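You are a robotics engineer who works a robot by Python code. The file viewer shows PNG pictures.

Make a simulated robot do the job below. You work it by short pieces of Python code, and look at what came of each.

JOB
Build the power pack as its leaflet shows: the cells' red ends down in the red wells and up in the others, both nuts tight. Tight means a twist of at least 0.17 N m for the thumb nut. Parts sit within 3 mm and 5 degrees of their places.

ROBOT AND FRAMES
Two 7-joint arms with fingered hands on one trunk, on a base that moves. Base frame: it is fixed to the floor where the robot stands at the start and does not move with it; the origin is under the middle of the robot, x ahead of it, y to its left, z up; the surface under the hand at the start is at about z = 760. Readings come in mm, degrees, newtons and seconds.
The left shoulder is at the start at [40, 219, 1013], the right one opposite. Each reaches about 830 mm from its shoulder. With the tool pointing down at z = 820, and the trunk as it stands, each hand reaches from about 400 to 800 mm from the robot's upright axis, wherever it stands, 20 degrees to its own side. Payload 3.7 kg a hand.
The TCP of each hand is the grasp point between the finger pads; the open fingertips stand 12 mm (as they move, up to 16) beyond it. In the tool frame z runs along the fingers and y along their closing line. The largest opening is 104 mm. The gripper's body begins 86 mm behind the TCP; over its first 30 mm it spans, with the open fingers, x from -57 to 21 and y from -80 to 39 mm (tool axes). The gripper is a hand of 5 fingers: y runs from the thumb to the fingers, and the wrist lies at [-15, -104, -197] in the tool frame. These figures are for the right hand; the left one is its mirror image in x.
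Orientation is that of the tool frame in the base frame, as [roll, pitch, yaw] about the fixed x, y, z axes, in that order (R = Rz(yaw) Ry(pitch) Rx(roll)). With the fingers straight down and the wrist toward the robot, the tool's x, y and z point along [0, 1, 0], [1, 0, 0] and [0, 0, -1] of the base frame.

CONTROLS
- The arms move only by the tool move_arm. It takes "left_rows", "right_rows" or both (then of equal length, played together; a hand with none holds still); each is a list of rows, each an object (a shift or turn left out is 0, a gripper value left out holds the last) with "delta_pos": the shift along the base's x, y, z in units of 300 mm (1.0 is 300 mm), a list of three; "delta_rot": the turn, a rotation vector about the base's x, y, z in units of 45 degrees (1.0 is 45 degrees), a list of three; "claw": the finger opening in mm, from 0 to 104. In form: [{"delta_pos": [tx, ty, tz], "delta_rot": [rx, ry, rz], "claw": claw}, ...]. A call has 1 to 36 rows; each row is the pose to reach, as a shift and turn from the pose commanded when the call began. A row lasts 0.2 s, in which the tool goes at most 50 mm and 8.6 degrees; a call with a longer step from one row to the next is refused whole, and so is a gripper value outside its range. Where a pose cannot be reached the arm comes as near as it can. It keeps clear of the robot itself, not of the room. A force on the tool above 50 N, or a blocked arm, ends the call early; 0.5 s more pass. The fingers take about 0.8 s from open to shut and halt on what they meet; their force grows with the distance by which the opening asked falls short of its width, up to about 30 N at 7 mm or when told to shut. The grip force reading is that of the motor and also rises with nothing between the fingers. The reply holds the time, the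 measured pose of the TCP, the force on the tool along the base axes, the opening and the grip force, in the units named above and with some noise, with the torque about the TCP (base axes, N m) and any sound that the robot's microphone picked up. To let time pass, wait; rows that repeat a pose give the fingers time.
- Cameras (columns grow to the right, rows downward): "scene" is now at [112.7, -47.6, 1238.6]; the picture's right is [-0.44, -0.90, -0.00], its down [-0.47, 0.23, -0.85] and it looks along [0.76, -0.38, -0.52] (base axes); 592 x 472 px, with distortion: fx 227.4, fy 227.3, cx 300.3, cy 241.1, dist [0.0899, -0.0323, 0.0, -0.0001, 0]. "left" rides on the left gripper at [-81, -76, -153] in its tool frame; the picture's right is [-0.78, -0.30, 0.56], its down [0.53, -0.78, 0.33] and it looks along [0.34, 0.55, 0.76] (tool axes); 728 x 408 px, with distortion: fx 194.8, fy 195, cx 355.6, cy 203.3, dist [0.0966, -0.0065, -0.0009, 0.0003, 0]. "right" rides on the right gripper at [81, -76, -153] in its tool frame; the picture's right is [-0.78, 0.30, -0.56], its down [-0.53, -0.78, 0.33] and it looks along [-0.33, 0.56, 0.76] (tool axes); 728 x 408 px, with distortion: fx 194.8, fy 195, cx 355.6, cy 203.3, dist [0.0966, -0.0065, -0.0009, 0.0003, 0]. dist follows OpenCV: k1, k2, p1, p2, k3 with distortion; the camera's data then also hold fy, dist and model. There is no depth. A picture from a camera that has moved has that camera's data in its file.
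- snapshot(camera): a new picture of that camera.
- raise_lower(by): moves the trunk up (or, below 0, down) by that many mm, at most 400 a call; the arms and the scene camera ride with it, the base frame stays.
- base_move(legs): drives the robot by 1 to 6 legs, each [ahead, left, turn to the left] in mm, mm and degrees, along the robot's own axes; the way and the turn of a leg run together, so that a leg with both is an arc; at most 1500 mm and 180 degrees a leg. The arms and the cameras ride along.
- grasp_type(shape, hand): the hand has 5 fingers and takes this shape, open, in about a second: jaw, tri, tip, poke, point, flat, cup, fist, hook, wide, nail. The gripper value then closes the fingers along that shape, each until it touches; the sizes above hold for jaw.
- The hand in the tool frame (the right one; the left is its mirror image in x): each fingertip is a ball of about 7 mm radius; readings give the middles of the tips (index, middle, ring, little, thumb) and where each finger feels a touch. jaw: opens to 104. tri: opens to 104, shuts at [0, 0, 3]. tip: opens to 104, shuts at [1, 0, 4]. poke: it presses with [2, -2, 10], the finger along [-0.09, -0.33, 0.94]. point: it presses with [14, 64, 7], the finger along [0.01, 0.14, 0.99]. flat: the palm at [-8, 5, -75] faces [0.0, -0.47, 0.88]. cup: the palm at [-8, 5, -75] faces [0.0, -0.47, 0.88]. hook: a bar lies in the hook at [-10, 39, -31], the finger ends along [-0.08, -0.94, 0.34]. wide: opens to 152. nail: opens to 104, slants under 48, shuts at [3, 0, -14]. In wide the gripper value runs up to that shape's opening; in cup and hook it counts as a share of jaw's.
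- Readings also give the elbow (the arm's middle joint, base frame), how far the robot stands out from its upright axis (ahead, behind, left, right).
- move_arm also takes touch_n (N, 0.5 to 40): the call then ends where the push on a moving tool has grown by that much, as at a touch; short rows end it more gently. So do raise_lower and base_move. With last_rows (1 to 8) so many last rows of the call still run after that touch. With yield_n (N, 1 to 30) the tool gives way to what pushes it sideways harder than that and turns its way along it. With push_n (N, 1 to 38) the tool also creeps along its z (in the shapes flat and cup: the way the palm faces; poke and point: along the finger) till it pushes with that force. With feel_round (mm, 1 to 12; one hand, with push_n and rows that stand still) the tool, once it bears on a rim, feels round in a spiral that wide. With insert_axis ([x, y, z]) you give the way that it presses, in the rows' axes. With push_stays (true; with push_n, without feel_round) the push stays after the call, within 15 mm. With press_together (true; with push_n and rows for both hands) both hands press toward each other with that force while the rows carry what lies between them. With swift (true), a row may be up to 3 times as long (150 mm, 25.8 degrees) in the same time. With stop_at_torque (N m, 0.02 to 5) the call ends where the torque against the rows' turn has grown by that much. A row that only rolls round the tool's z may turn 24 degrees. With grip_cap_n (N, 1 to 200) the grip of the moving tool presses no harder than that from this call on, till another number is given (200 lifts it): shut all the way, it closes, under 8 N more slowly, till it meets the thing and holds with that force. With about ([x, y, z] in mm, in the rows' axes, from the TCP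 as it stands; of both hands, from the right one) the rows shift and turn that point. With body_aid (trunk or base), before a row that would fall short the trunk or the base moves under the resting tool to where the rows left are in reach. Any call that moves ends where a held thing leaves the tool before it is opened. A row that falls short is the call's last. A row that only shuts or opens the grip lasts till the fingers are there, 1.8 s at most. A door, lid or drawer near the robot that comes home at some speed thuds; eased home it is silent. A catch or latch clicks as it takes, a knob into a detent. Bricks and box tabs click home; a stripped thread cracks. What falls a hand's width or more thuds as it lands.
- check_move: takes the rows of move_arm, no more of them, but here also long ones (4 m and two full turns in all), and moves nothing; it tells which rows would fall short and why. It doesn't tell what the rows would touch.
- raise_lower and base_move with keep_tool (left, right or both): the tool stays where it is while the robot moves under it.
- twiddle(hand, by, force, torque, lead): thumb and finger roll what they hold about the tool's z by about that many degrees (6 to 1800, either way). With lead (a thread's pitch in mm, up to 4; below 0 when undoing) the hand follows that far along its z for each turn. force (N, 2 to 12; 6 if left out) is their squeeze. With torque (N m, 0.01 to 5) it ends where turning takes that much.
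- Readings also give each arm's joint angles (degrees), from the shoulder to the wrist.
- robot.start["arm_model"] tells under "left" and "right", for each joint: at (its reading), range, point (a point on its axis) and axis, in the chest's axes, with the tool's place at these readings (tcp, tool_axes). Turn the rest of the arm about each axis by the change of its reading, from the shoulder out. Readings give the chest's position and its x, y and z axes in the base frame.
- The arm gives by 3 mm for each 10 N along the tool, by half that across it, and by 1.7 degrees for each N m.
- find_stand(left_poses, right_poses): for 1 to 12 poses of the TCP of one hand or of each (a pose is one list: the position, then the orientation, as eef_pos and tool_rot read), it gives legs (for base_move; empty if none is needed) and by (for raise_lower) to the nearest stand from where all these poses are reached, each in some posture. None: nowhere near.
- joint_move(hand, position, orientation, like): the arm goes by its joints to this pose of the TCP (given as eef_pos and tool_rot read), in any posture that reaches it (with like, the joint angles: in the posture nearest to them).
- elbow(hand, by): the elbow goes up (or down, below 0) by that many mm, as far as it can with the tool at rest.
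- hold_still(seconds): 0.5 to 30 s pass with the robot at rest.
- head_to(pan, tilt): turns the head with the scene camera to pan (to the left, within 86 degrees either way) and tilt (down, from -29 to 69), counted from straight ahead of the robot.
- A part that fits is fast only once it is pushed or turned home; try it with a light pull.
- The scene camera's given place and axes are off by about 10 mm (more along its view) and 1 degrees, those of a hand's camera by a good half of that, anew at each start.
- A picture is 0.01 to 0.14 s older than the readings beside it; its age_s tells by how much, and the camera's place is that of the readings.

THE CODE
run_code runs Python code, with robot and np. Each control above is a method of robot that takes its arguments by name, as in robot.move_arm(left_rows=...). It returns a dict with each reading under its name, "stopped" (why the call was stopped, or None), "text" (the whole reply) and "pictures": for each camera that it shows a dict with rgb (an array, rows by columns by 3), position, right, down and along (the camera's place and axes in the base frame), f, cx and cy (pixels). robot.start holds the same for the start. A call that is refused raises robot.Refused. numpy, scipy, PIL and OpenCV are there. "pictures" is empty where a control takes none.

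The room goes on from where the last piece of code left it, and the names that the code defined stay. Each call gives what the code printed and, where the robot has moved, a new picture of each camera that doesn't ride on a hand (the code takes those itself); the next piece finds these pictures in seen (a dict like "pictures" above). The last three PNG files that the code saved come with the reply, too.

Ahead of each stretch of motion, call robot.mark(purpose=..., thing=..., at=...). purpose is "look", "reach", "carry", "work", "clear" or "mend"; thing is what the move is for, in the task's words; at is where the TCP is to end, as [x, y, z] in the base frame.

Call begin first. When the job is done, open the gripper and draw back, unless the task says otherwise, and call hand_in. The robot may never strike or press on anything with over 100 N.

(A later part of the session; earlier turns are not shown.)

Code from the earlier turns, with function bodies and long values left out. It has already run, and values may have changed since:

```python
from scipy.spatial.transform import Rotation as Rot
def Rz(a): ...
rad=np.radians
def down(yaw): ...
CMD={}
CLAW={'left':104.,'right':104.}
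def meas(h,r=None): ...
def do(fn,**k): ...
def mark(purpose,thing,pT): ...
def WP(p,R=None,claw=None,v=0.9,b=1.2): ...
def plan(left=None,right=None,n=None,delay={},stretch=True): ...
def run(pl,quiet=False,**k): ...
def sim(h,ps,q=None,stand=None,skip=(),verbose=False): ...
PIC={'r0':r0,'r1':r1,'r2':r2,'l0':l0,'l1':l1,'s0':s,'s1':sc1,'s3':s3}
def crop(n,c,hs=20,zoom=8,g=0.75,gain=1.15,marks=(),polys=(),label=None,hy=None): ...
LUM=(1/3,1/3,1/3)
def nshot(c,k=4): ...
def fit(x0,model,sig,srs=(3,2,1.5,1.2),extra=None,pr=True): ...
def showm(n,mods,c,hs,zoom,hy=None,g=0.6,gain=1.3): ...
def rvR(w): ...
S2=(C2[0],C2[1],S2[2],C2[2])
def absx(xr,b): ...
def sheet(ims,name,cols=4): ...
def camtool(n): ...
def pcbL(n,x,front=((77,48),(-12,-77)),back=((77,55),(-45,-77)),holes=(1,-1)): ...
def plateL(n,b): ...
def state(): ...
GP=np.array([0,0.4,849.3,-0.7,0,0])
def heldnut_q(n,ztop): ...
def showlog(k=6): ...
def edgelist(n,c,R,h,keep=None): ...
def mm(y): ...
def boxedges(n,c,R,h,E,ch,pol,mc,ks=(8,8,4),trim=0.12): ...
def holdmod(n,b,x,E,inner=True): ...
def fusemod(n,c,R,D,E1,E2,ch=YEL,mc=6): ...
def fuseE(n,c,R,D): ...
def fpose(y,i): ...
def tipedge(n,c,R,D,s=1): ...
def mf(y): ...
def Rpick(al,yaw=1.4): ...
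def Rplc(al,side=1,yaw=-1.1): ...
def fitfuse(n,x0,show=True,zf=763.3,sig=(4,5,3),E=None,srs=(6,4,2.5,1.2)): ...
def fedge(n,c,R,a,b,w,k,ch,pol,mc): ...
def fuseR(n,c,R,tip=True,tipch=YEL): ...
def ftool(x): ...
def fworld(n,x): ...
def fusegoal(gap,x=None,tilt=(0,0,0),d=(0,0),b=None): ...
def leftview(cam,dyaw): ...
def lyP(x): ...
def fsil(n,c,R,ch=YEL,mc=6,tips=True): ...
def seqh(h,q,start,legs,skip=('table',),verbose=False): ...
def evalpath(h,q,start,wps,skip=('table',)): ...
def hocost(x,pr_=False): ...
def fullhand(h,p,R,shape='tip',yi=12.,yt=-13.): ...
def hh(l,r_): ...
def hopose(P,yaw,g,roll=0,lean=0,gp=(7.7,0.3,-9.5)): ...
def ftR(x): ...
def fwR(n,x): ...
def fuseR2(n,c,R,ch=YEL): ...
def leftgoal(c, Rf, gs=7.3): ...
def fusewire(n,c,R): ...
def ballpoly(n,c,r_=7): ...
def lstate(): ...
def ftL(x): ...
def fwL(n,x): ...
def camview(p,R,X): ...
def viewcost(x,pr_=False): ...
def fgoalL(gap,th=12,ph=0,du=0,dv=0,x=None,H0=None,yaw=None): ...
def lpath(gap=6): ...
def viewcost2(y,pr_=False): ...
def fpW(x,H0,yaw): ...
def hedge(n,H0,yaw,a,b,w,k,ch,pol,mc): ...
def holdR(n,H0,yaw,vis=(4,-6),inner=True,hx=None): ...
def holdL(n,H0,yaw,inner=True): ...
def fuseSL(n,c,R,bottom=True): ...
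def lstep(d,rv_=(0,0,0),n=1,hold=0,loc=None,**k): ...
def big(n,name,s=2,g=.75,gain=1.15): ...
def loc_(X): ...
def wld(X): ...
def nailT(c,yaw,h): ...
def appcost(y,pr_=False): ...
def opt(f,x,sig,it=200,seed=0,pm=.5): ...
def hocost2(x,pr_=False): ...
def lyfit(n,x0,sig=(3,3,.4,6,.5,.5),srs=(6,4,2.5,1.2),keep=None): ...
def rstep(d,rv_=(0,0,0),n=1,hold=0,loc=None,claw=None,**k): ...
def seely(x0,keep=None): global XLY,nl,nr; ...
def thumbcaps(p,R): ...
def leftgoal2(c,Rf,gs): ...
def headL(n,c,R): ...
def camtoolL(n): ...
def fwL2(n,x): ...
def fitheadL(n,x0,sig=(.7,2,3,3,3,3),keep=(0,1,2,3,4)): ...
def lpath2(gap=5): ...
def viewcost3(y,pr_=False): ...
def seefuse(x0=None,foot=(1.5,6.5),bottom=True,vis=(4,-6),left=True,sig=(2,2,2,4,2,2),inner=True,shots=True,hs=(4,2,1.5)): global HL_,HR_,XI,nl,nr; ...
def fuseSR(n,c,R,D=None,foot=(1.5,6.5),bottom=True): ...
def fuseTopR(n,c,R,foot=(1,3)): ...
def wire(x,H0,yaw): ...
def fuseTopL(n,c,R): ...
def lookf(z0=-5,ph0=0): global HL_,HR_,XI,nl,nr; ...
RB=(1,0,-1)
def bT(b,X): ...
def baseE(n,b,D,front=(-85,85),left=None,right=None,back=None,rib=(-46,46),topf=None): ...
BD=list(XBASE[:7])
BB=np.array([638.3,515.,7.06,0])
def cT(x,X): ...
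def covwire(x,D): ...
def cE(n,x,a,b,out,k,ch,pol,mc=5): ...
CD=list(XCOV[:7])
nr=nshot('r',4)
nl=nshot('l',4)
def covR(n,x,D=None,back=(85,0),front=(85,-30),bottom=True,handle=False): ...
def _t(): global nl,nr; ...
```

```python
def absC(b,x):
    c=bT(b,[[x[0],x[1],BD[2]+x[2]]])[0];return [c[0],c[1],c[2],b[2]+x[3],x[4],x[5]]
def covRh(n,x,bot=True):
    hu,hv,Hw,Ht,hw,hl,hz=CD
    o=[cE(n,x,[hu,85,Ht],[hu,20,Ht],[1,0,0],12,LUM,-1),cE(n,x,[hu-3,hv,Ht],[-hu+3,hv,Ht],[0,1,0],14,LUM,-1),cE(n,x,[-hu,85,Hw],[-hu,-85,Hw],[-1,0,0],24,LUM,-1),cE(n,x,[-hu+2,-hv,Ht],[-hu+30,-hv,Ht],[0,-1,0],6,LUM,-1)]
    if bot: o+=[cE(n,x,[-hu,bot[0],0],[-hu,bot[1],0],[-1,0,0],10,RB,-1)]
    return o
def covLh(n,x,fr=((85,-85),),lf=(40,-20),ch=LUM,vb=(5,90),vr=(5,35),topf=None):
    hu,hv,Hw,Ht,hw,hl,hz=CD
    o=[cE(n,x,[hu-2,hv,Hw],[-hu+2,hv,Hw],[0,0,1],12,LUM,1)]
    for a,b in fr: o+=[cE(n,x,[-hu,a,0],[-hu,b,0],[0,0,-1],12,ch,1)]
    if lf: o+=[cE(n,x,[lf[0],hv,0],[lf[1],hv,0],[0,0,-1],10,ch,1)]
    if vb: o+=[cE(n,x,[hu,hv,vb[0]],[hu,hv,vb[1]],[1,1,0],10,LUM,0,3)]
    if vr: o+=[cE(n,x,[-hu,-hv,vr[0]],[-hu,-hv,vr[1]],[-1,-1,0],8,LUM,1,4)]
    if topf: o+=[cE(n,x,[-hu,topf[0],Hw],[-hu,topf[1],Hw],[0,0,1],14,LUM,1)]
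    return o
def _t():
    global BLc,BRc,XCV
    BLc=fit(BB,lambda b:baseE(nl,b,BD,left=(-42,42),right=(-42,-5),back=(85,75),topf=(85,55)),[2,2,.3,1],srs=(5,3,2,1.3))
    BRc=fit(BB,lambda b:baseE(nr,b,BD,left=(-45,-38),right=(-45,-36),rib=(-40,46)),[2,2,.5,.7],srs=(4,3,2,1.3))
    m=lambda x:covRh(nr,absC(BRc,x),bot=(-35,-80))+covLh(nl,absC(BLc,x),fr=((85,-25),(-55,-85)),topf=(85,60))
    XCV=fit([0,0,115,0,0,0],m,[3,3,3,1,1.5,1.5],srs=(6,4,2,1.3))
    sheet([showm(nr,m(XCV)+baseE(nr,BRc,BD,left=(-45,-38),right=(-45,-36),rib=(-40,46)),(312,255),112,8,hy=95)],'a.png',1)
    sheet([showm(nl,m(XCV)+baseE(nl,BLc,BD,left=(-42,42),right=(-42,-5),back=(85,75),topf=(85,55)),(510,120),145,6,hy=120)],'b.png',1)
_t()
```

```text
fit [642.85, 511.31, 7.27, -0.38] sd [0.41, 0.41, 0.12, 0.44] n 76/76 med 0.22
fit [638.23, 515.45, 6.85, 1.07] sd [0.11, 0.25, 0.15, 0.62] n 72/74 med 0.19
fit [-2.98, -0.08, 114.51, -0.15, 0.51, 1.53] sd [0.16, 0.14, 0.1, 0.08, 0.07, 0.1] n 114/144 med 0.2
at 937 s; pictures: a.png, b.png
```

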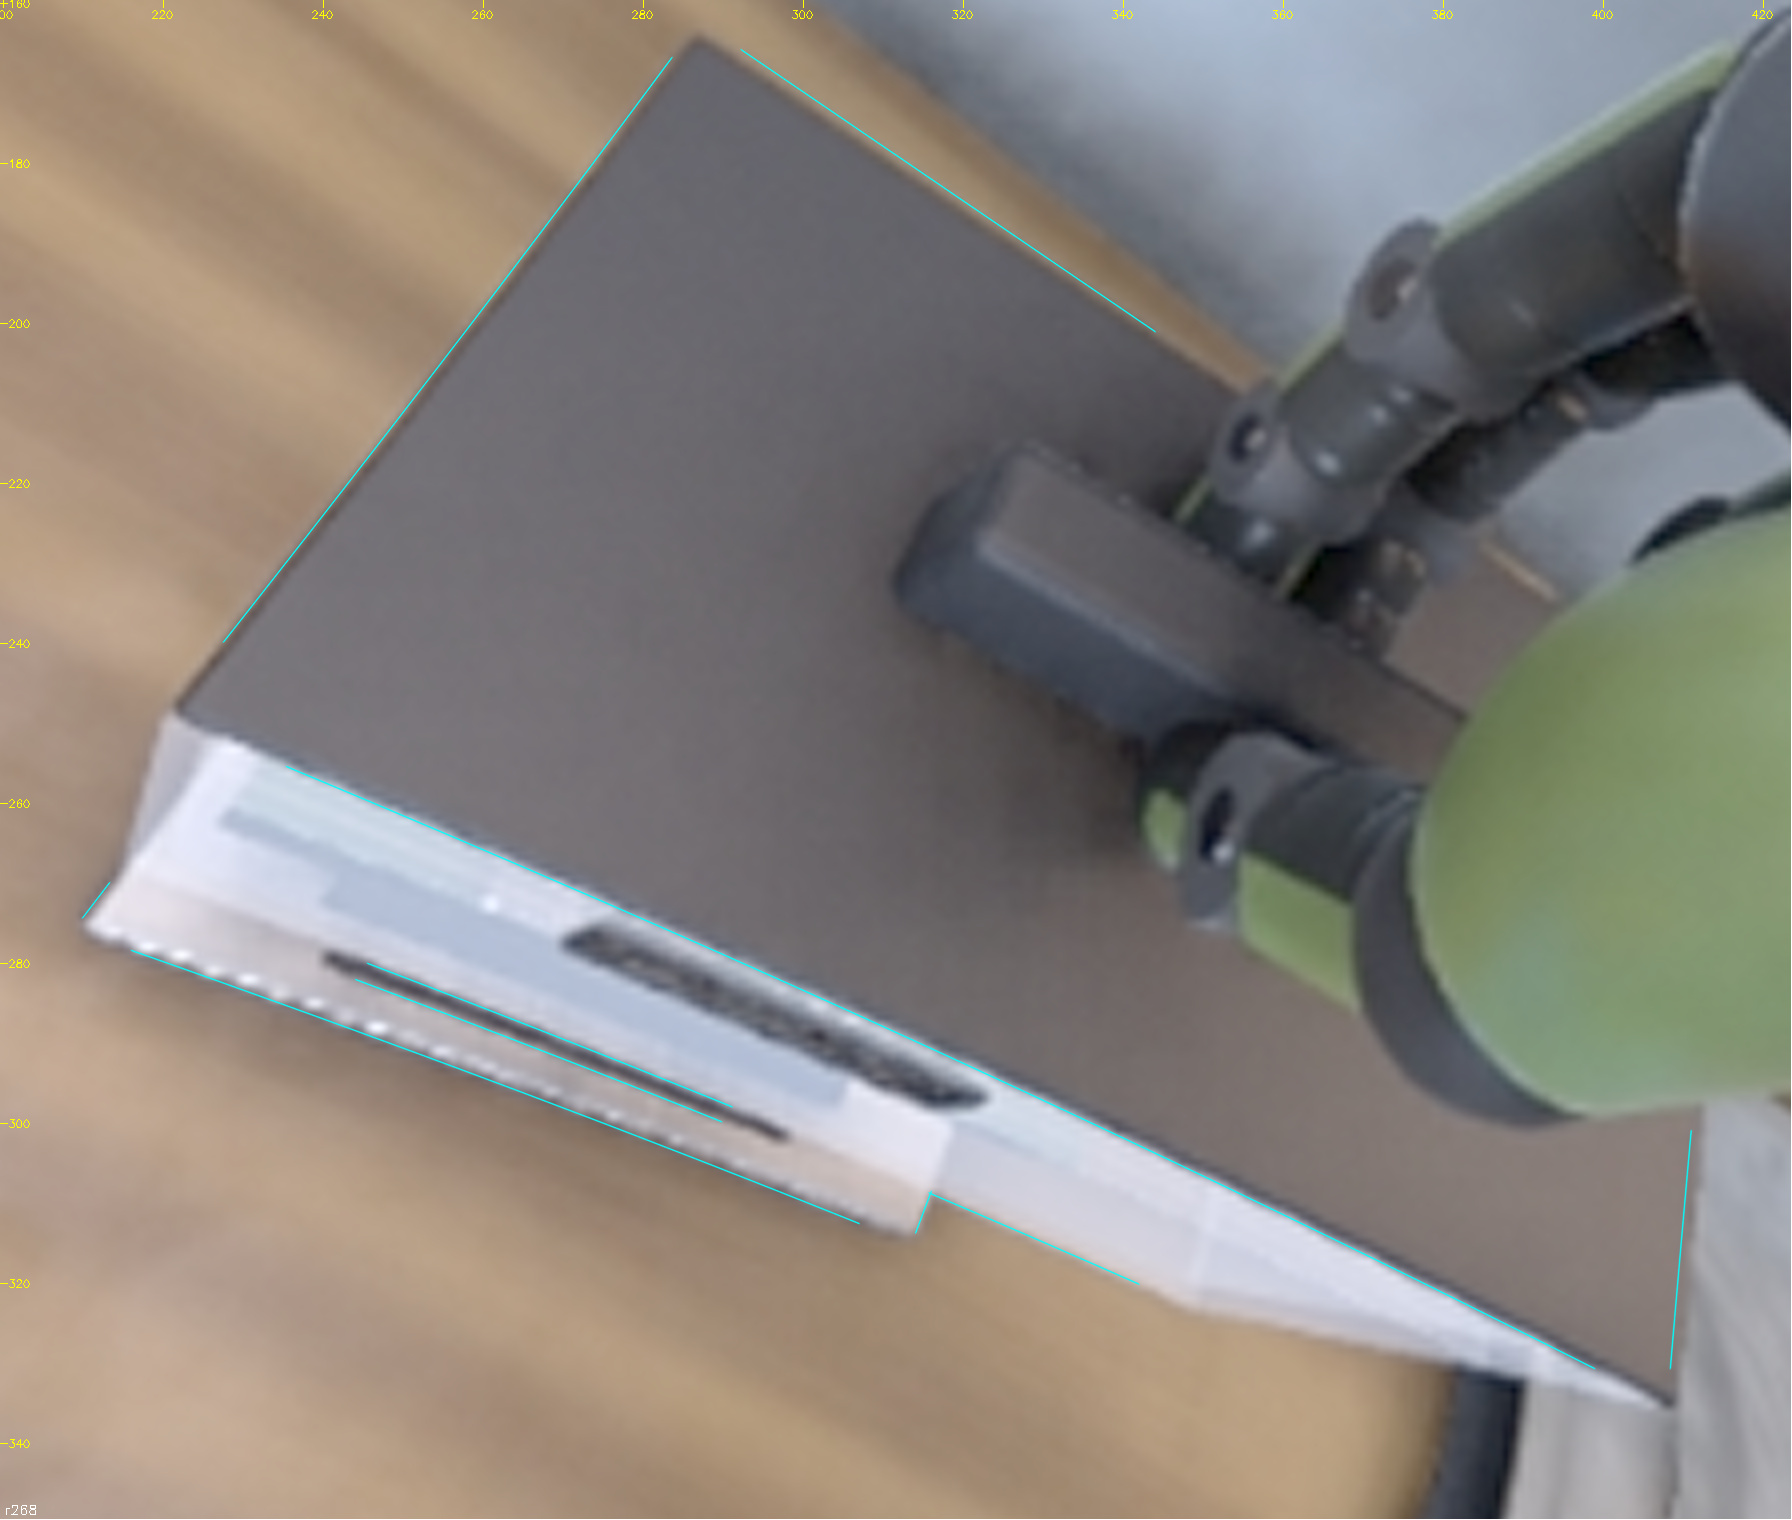

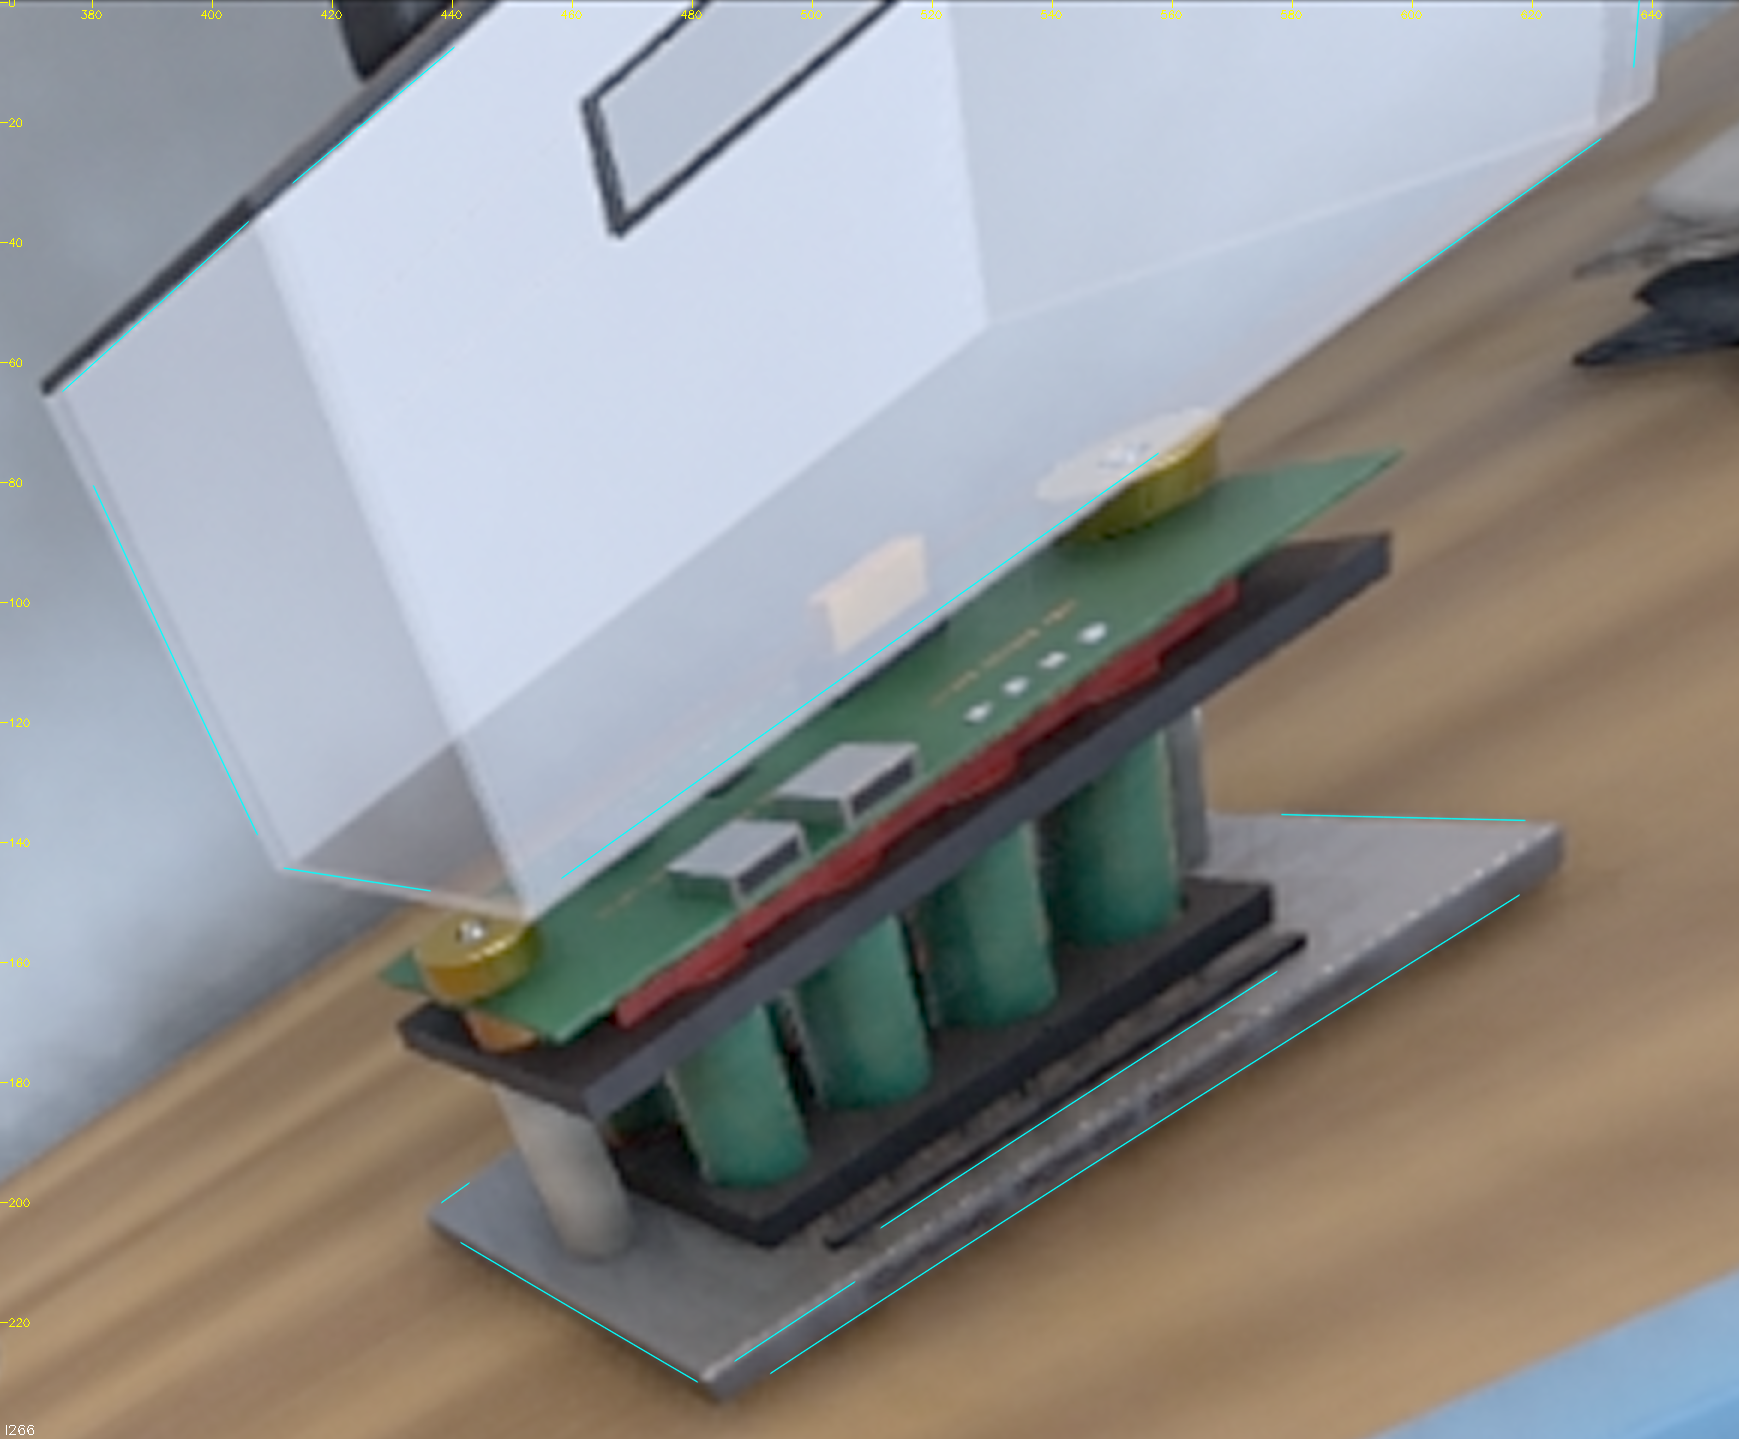

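```python
def _t():
    print('at grip');g=fit([784.2,375.8,760,-.7,0,0],lambda x:covRh('r267',x,bot=(85,-80)),[2,2,1,1,.3,.3],srs=(4,3,2,1.3))
    p,R=camtool('r267');print('bottom centre in tool',R.T@(g[:3]-p),p,Rot.from_matrix(R@down(0).T).as_rotvec(degrees=True))
    print('now');p2,R2=camtool(nr);x=fit([638.5,514.5,885,6.7,0,0],lambda x:covRh(nr,x,bot=(-35,-80)),[3,3,3,1,1.5,1.5],srs=(5,3,2,1.3))
    print('bottom centre in tool',R2.T@(x[:3]-p2),p2,Rot.from_matrix(R2@down(7).T).as_rotvec(degrees=True))
    print('rel base',Rz(rad(-BRc[2]))@(x[:3]-[BRc[0],BRc[1],760+BD[2]]))
    print('left')
    ml=lambda x:covLh(nl,x,fr=((85,-25),(-55,-85)),topf=(85,60),vr=(2,14))
    y=fit([640,513,884,7,0,0],ml,[4,4,4,1,1.5,1.5],srs=(6,4,2,1.3))
    b=fit([638,514,7,0],lambda b:pcbL(nl,absx(GP,b),front=((77,62),(-62,-77)),back=((77,72),))[:3]+plateL(nl,b),[3,3,.5,2],srs=(5,3,2,1.3))
    sheet([showm(nr,covRh(nr,x,bot=(-35,-80)),(312,255),112,4,hy=95),showm('r267',covRh('r267',g,bot=(85,-80)),(312,255),112,4,hy=95)],'a.png',2)
    sheet([showm(nl,ml(y)+pcbL(nl,absx(GP,b),front=((77,62),(-62,-77)),back=((77,72),))[:3]+plateL(nl,b),(510,120),145,6,hy=120)],'b.png',1)
_t()
```

```text
at grip
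fit [781.88, 373.74, 761.13, -1.36, -0.11, 0.1] sd [0.16, 0.28, 0.22, 0.08, 0.16, 0.09] n 66/66 med 0.06
bottom centre in tool [ -0.5  -0.  121.7] [783.4 374.6 882.8] [-0.1  0.7 -0.7]
now
fit [635.9, 512.05, 884.07, 6.36, -1.17, 1.41] sd [0.23, 0.37, 0.24, 0.1, 0.23, 0.11] n 66/66 med 0.06
bottom centre in tool [ -2.   -2.6 121.9] [ 639.5  515.2 1006. ] [-0.4  0.6 -0.3]
rel base [ -2.7  -3.1 115.3]
left
fit [635.7, 512.34, 884.5, 7.82, -0.31, 0.76] sd [0.22, 0.21, 0.16, 0.17, 0.07, 0.17] n 75/78 med 0.1
fit [640.67, 514.13, 7.48, -0.32] sd [0.6, 0.38, 0.15, 0.39] n 62/86 med 0.07
at 937 s; pictures: a.png, b.png
```

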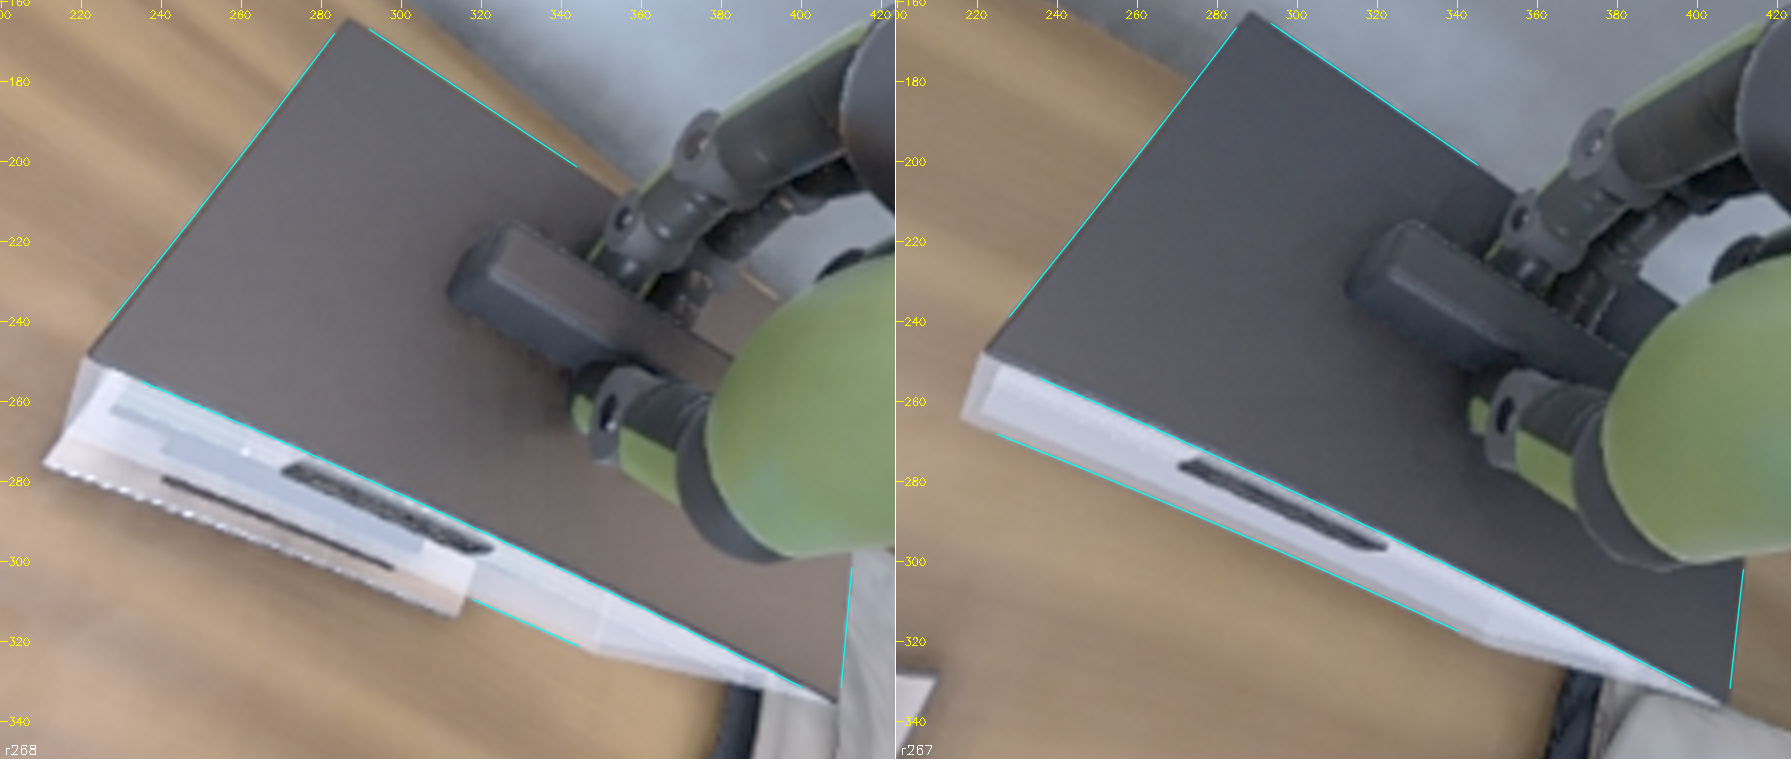

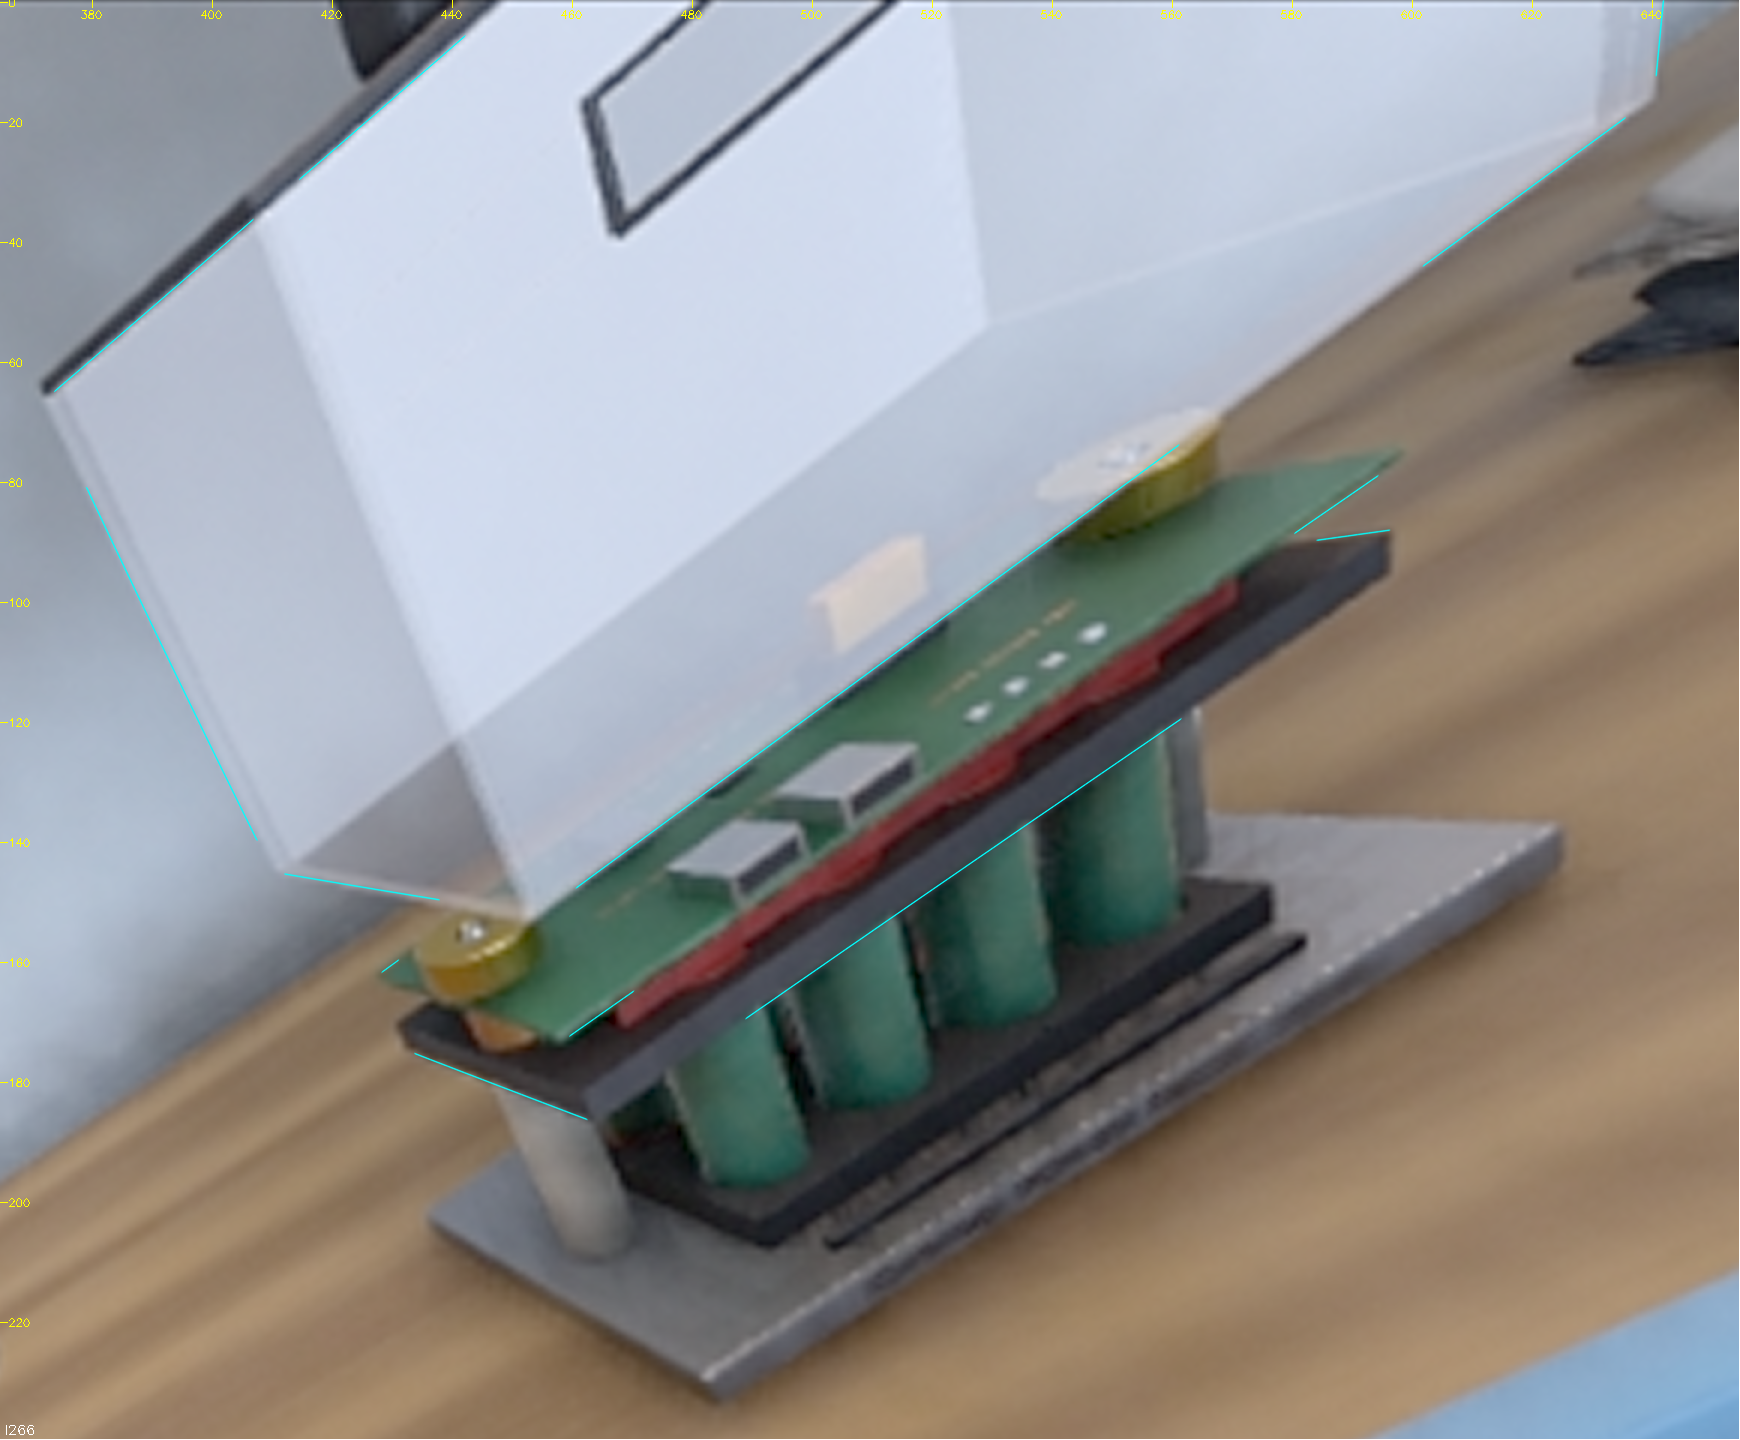

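```python
COVL=np.array([-2,-2.6,122.])
def cmove(d,rv_=(0,0,0)):
    p,R=CMD['right'];Rb=Rz(rad(7));R2=rvR(Rb@np.array(rv_,float))@R;c=p+R@COVL+Rb@np.array(d,float);return c-R2@COVL,R2
def _t():
    a,R2=cmove([3.2,2.3,-10],[.8,-1.1,.2])
    ps=[(CMD['right'][0]*.5+a*.5,Rot.from_matrix([CMD['right'][1],R2]).mean().as_matrix(),None),(a,R2,None)]+[(a-[0,0,z],R2,None) for z in np.linspace(0,96,9)[1:]]
    ps+=[ps[-1]]*2
    r=run({'right':ps},quiet=True,touch_n=2.);state();print(r.get('right_mean force'),r['time_s'])
_t()
nr=nshot('r',4);nl=nshot('l',4)
sheet([crop(nr,(312,255),112,8,g=.65,gain=1.15,hy=95)],'a.png',1);sheet([crop(nl,(515,140),135,7,g=.75,gain=1.15,hy=100)],'b.png',1)
```

```text
yaw 7.3 p [640.1 515.2 900.9] w 8.6 g 13.3 F [0.2 0.6 1.8] T -0.03 -0.03 [0.009] I [ 8.1 10.2  4.6] M [-8.  10.5  4.4] T [  1.8 -12.8   2.7] [[7.8, 6.2, 3.7], [-8.1, 6.0, 3.9], None, None, [0.9, -7.0, 3.7]] 
[0.09, -0.14, -2.02] 941.6
at 942 s; pictures: scene, a.png, b.png
```

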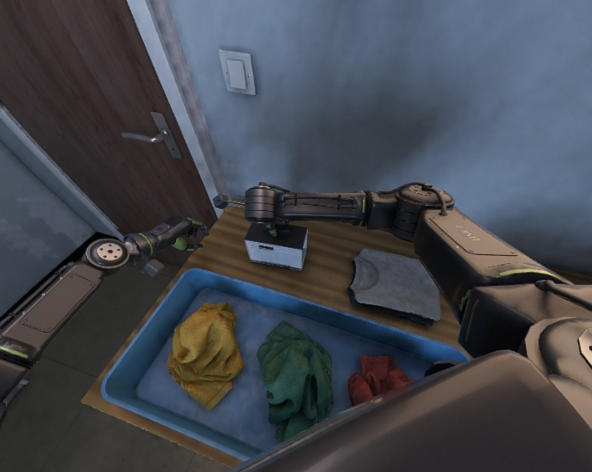

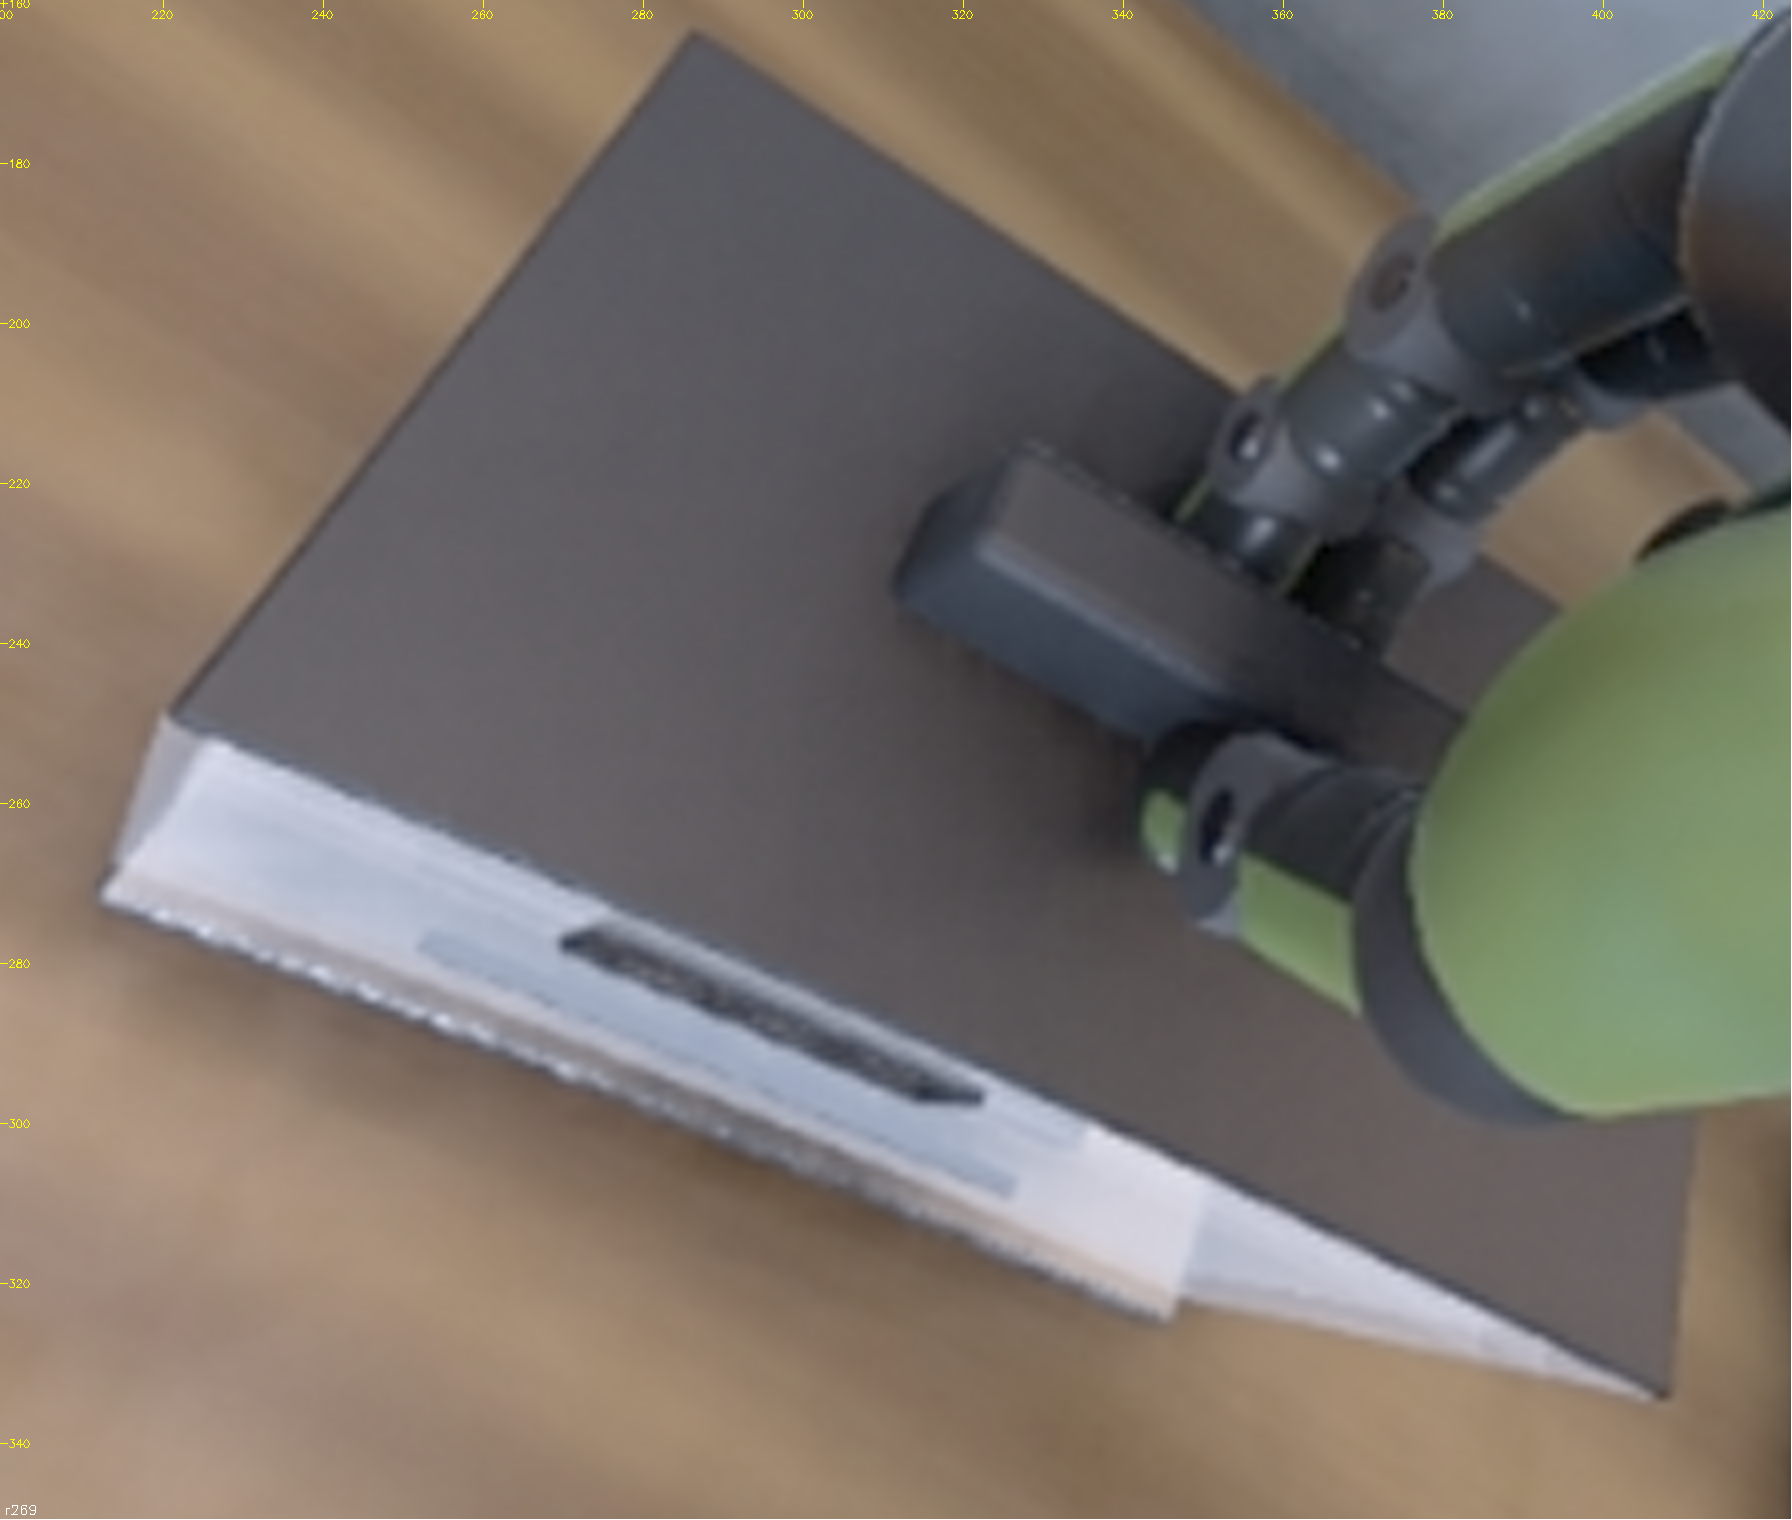

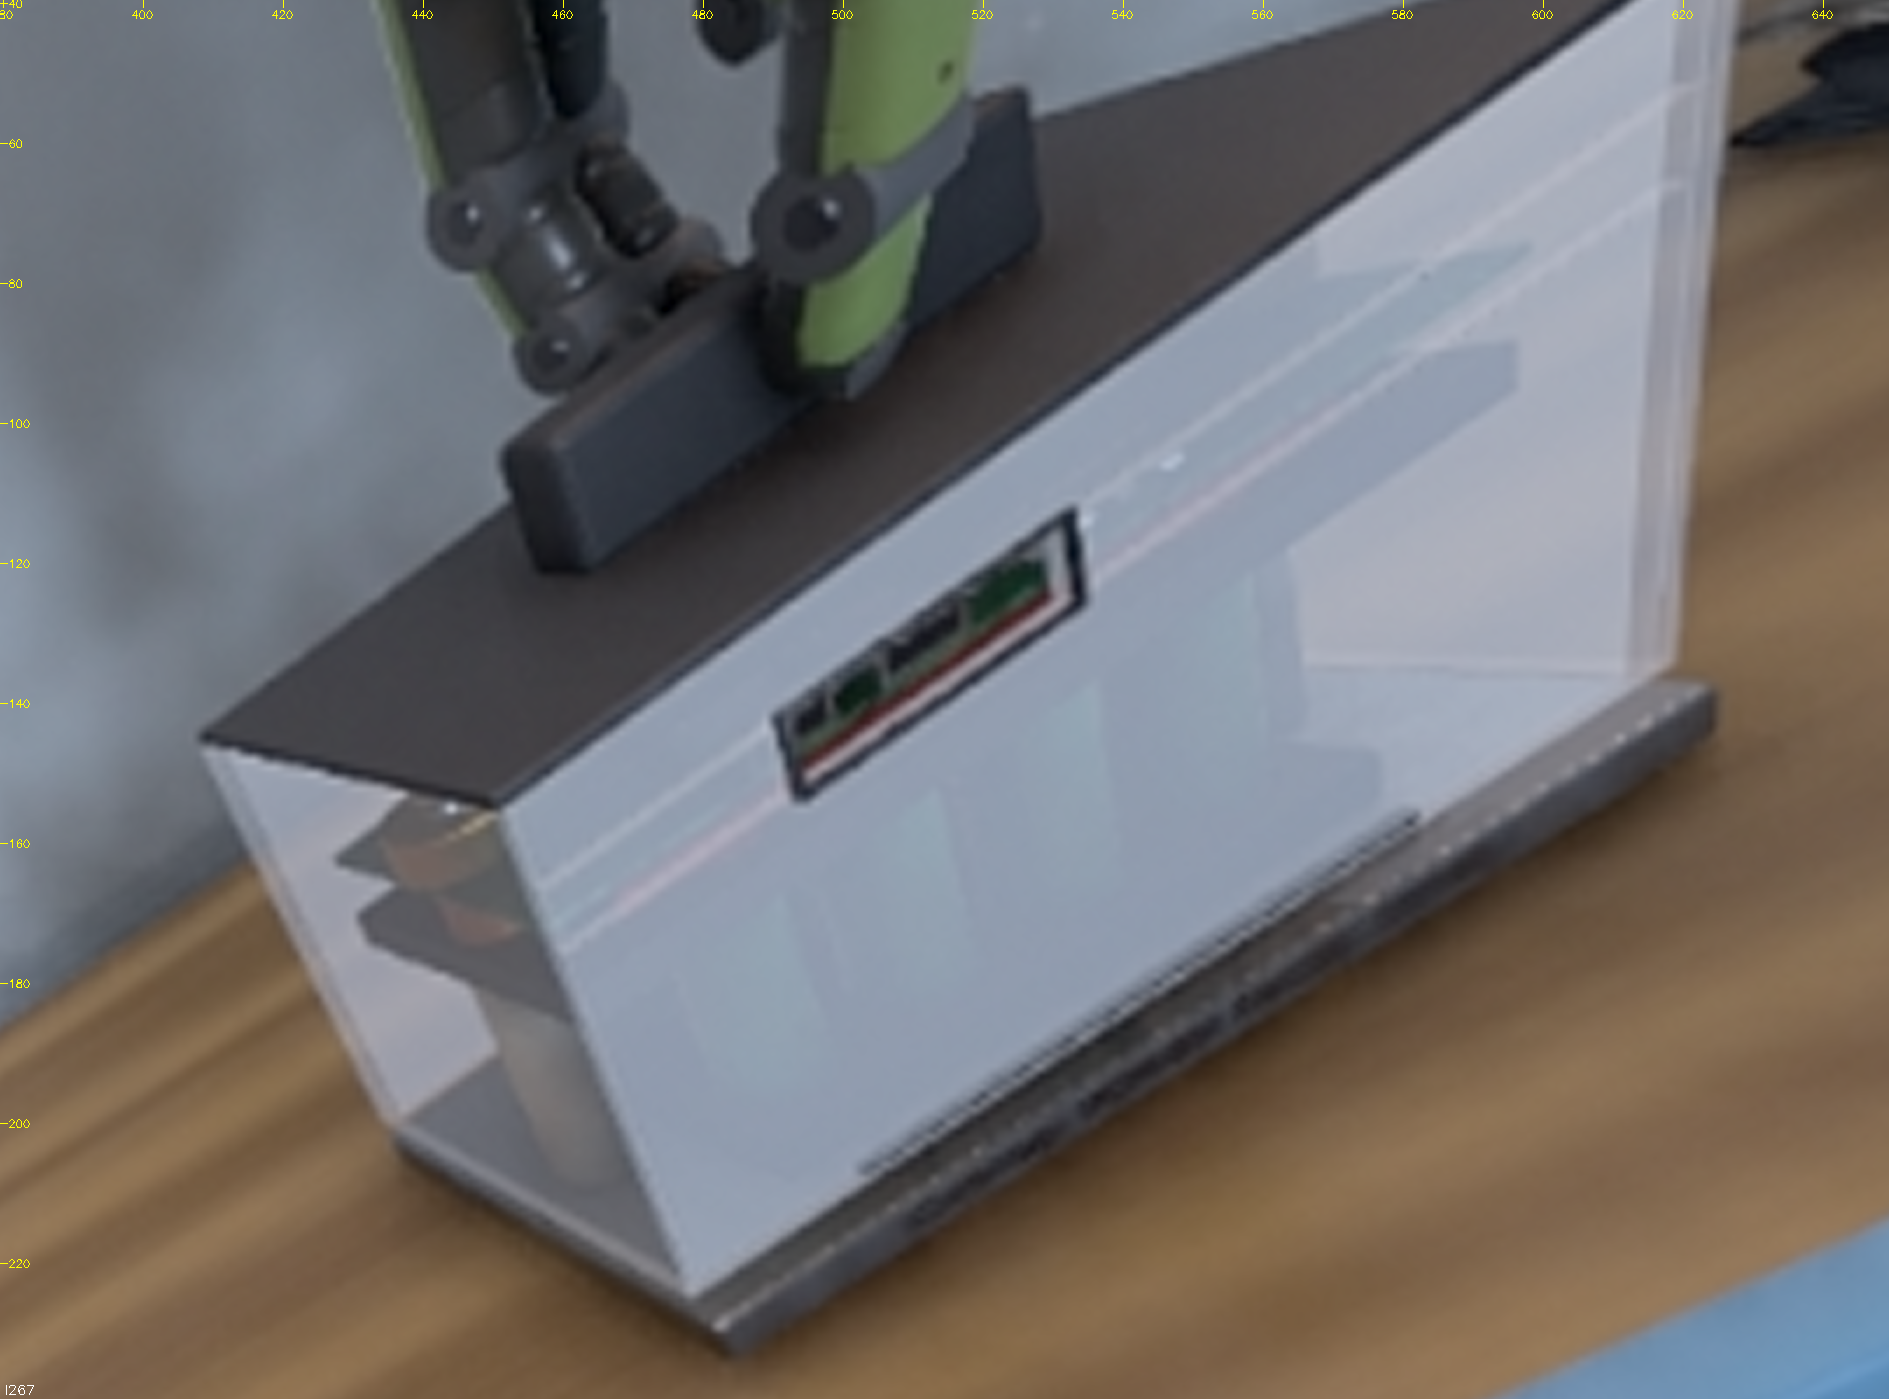

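```python
def relB(b,x):
    d=Rz(rad(-b[2]))@(np.array(x[:3])-[b[0],b[1],760+BD[2]+b[3]]);return np.round([*d,x[3]-b[2],x[4],x[5]],2).tolist()
def covR2(n,x):
    hu,hv,Hw,Ht,hw,hl,hz=CD
    return covRh(n,x,bot=None)+[cE(n,x,[-hu,80,0],[-hu,-80,0],[-1,0,0],24,LUM,1,3),cE(n,x,[-hu,hv,15],[-hu,hv,95],[0,1,0],8,RB,-1),cE(n,x,[-hu,-hv,15],[-hu,-hv,90],[-1,0,0],10,RB,-1)]
def covL2(n,x):
    hu,hv,Hw,Ht,hw,hl,hz=CD
    return covLh(n,x,fr=((85,55),(-55,-85)),lf=(40,-40),vb=(5,60),vr=(5,85),topf=(85,-70))
def seecov(x0,show=True):
    global XR9,XL9,BRc,BLc
    mbR=lambda b:baseE(nr,b,BD,left=(-46,-43),right=(-46,-44),rib=None)
    mbL=lambda b:baseE(nl,b,BD,left=(-42,42),right=(-46,-41),rib=None,topf=(85,55))
    BRc=fit([638.2,515.5,6.85,.5],mbR,[2,2,.4,.3],srs=(4,3,2,1.3));BLc=fit([642.3,511.8,7.27,-.38],mbL,[1,1,.2,.3],srs=(4,3,2,1.3))
    XR9=fit(absC(BRc,x0),lambda x:covR2(nr,x),[3,3,2,1,1,1],srs=(4,3,2,1.3));XL9=fit(absC(BLc,x0),lambda x:covL2(nl,x),[3,3,3,1,1,1],srs=(5,3,2,1.3))
    print('R',relB(BRc,XR9));print('L',relB(BLc,XL9))
    if show:
        sheet([showm(nr,covR2(nr,XR9)+mbR(BRc),(312,290),112,8,hy=55)],'a.png',1);sheet([showm(nl,covL2(nl,XL9)+mbL(BLc),(515,140),135,7,hy=100)],'b.png',1)
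seecov([0,0,8,0,0,0])
```

```text
fit [638.71, 514.02, 7.02, 0.92] sd [0.11, 0.19, 0.12, 0.26] n 46/46 med 0.18
fit [642.91, 511.53, 7.29, -0.68] sd [0.26, 0.31, 0.11, 0.25] n 56/56 med 0.16
fit [638.75, 514.6, 777.35, 7.29, 0.32, -0.38] sd [0.11, 0.2, 0.22, 0.06, 0.14, 0.07] n 98/98 med 0.06
fit [639.54, 515.83, 777.21, 8.06, 1.01, 0.32] sd [0.27, 0.28, 0.32, 0.12, 0.11, 0.16] n 78/78 med 0.13
R [0.12, 0.57, 7.66, 0.27, 0.32, -0.38]
L [-2.79, 4.69, 9.13, 0.76, 1.01, 0.32]
at 942 s; pictures: a.png, b.png
```

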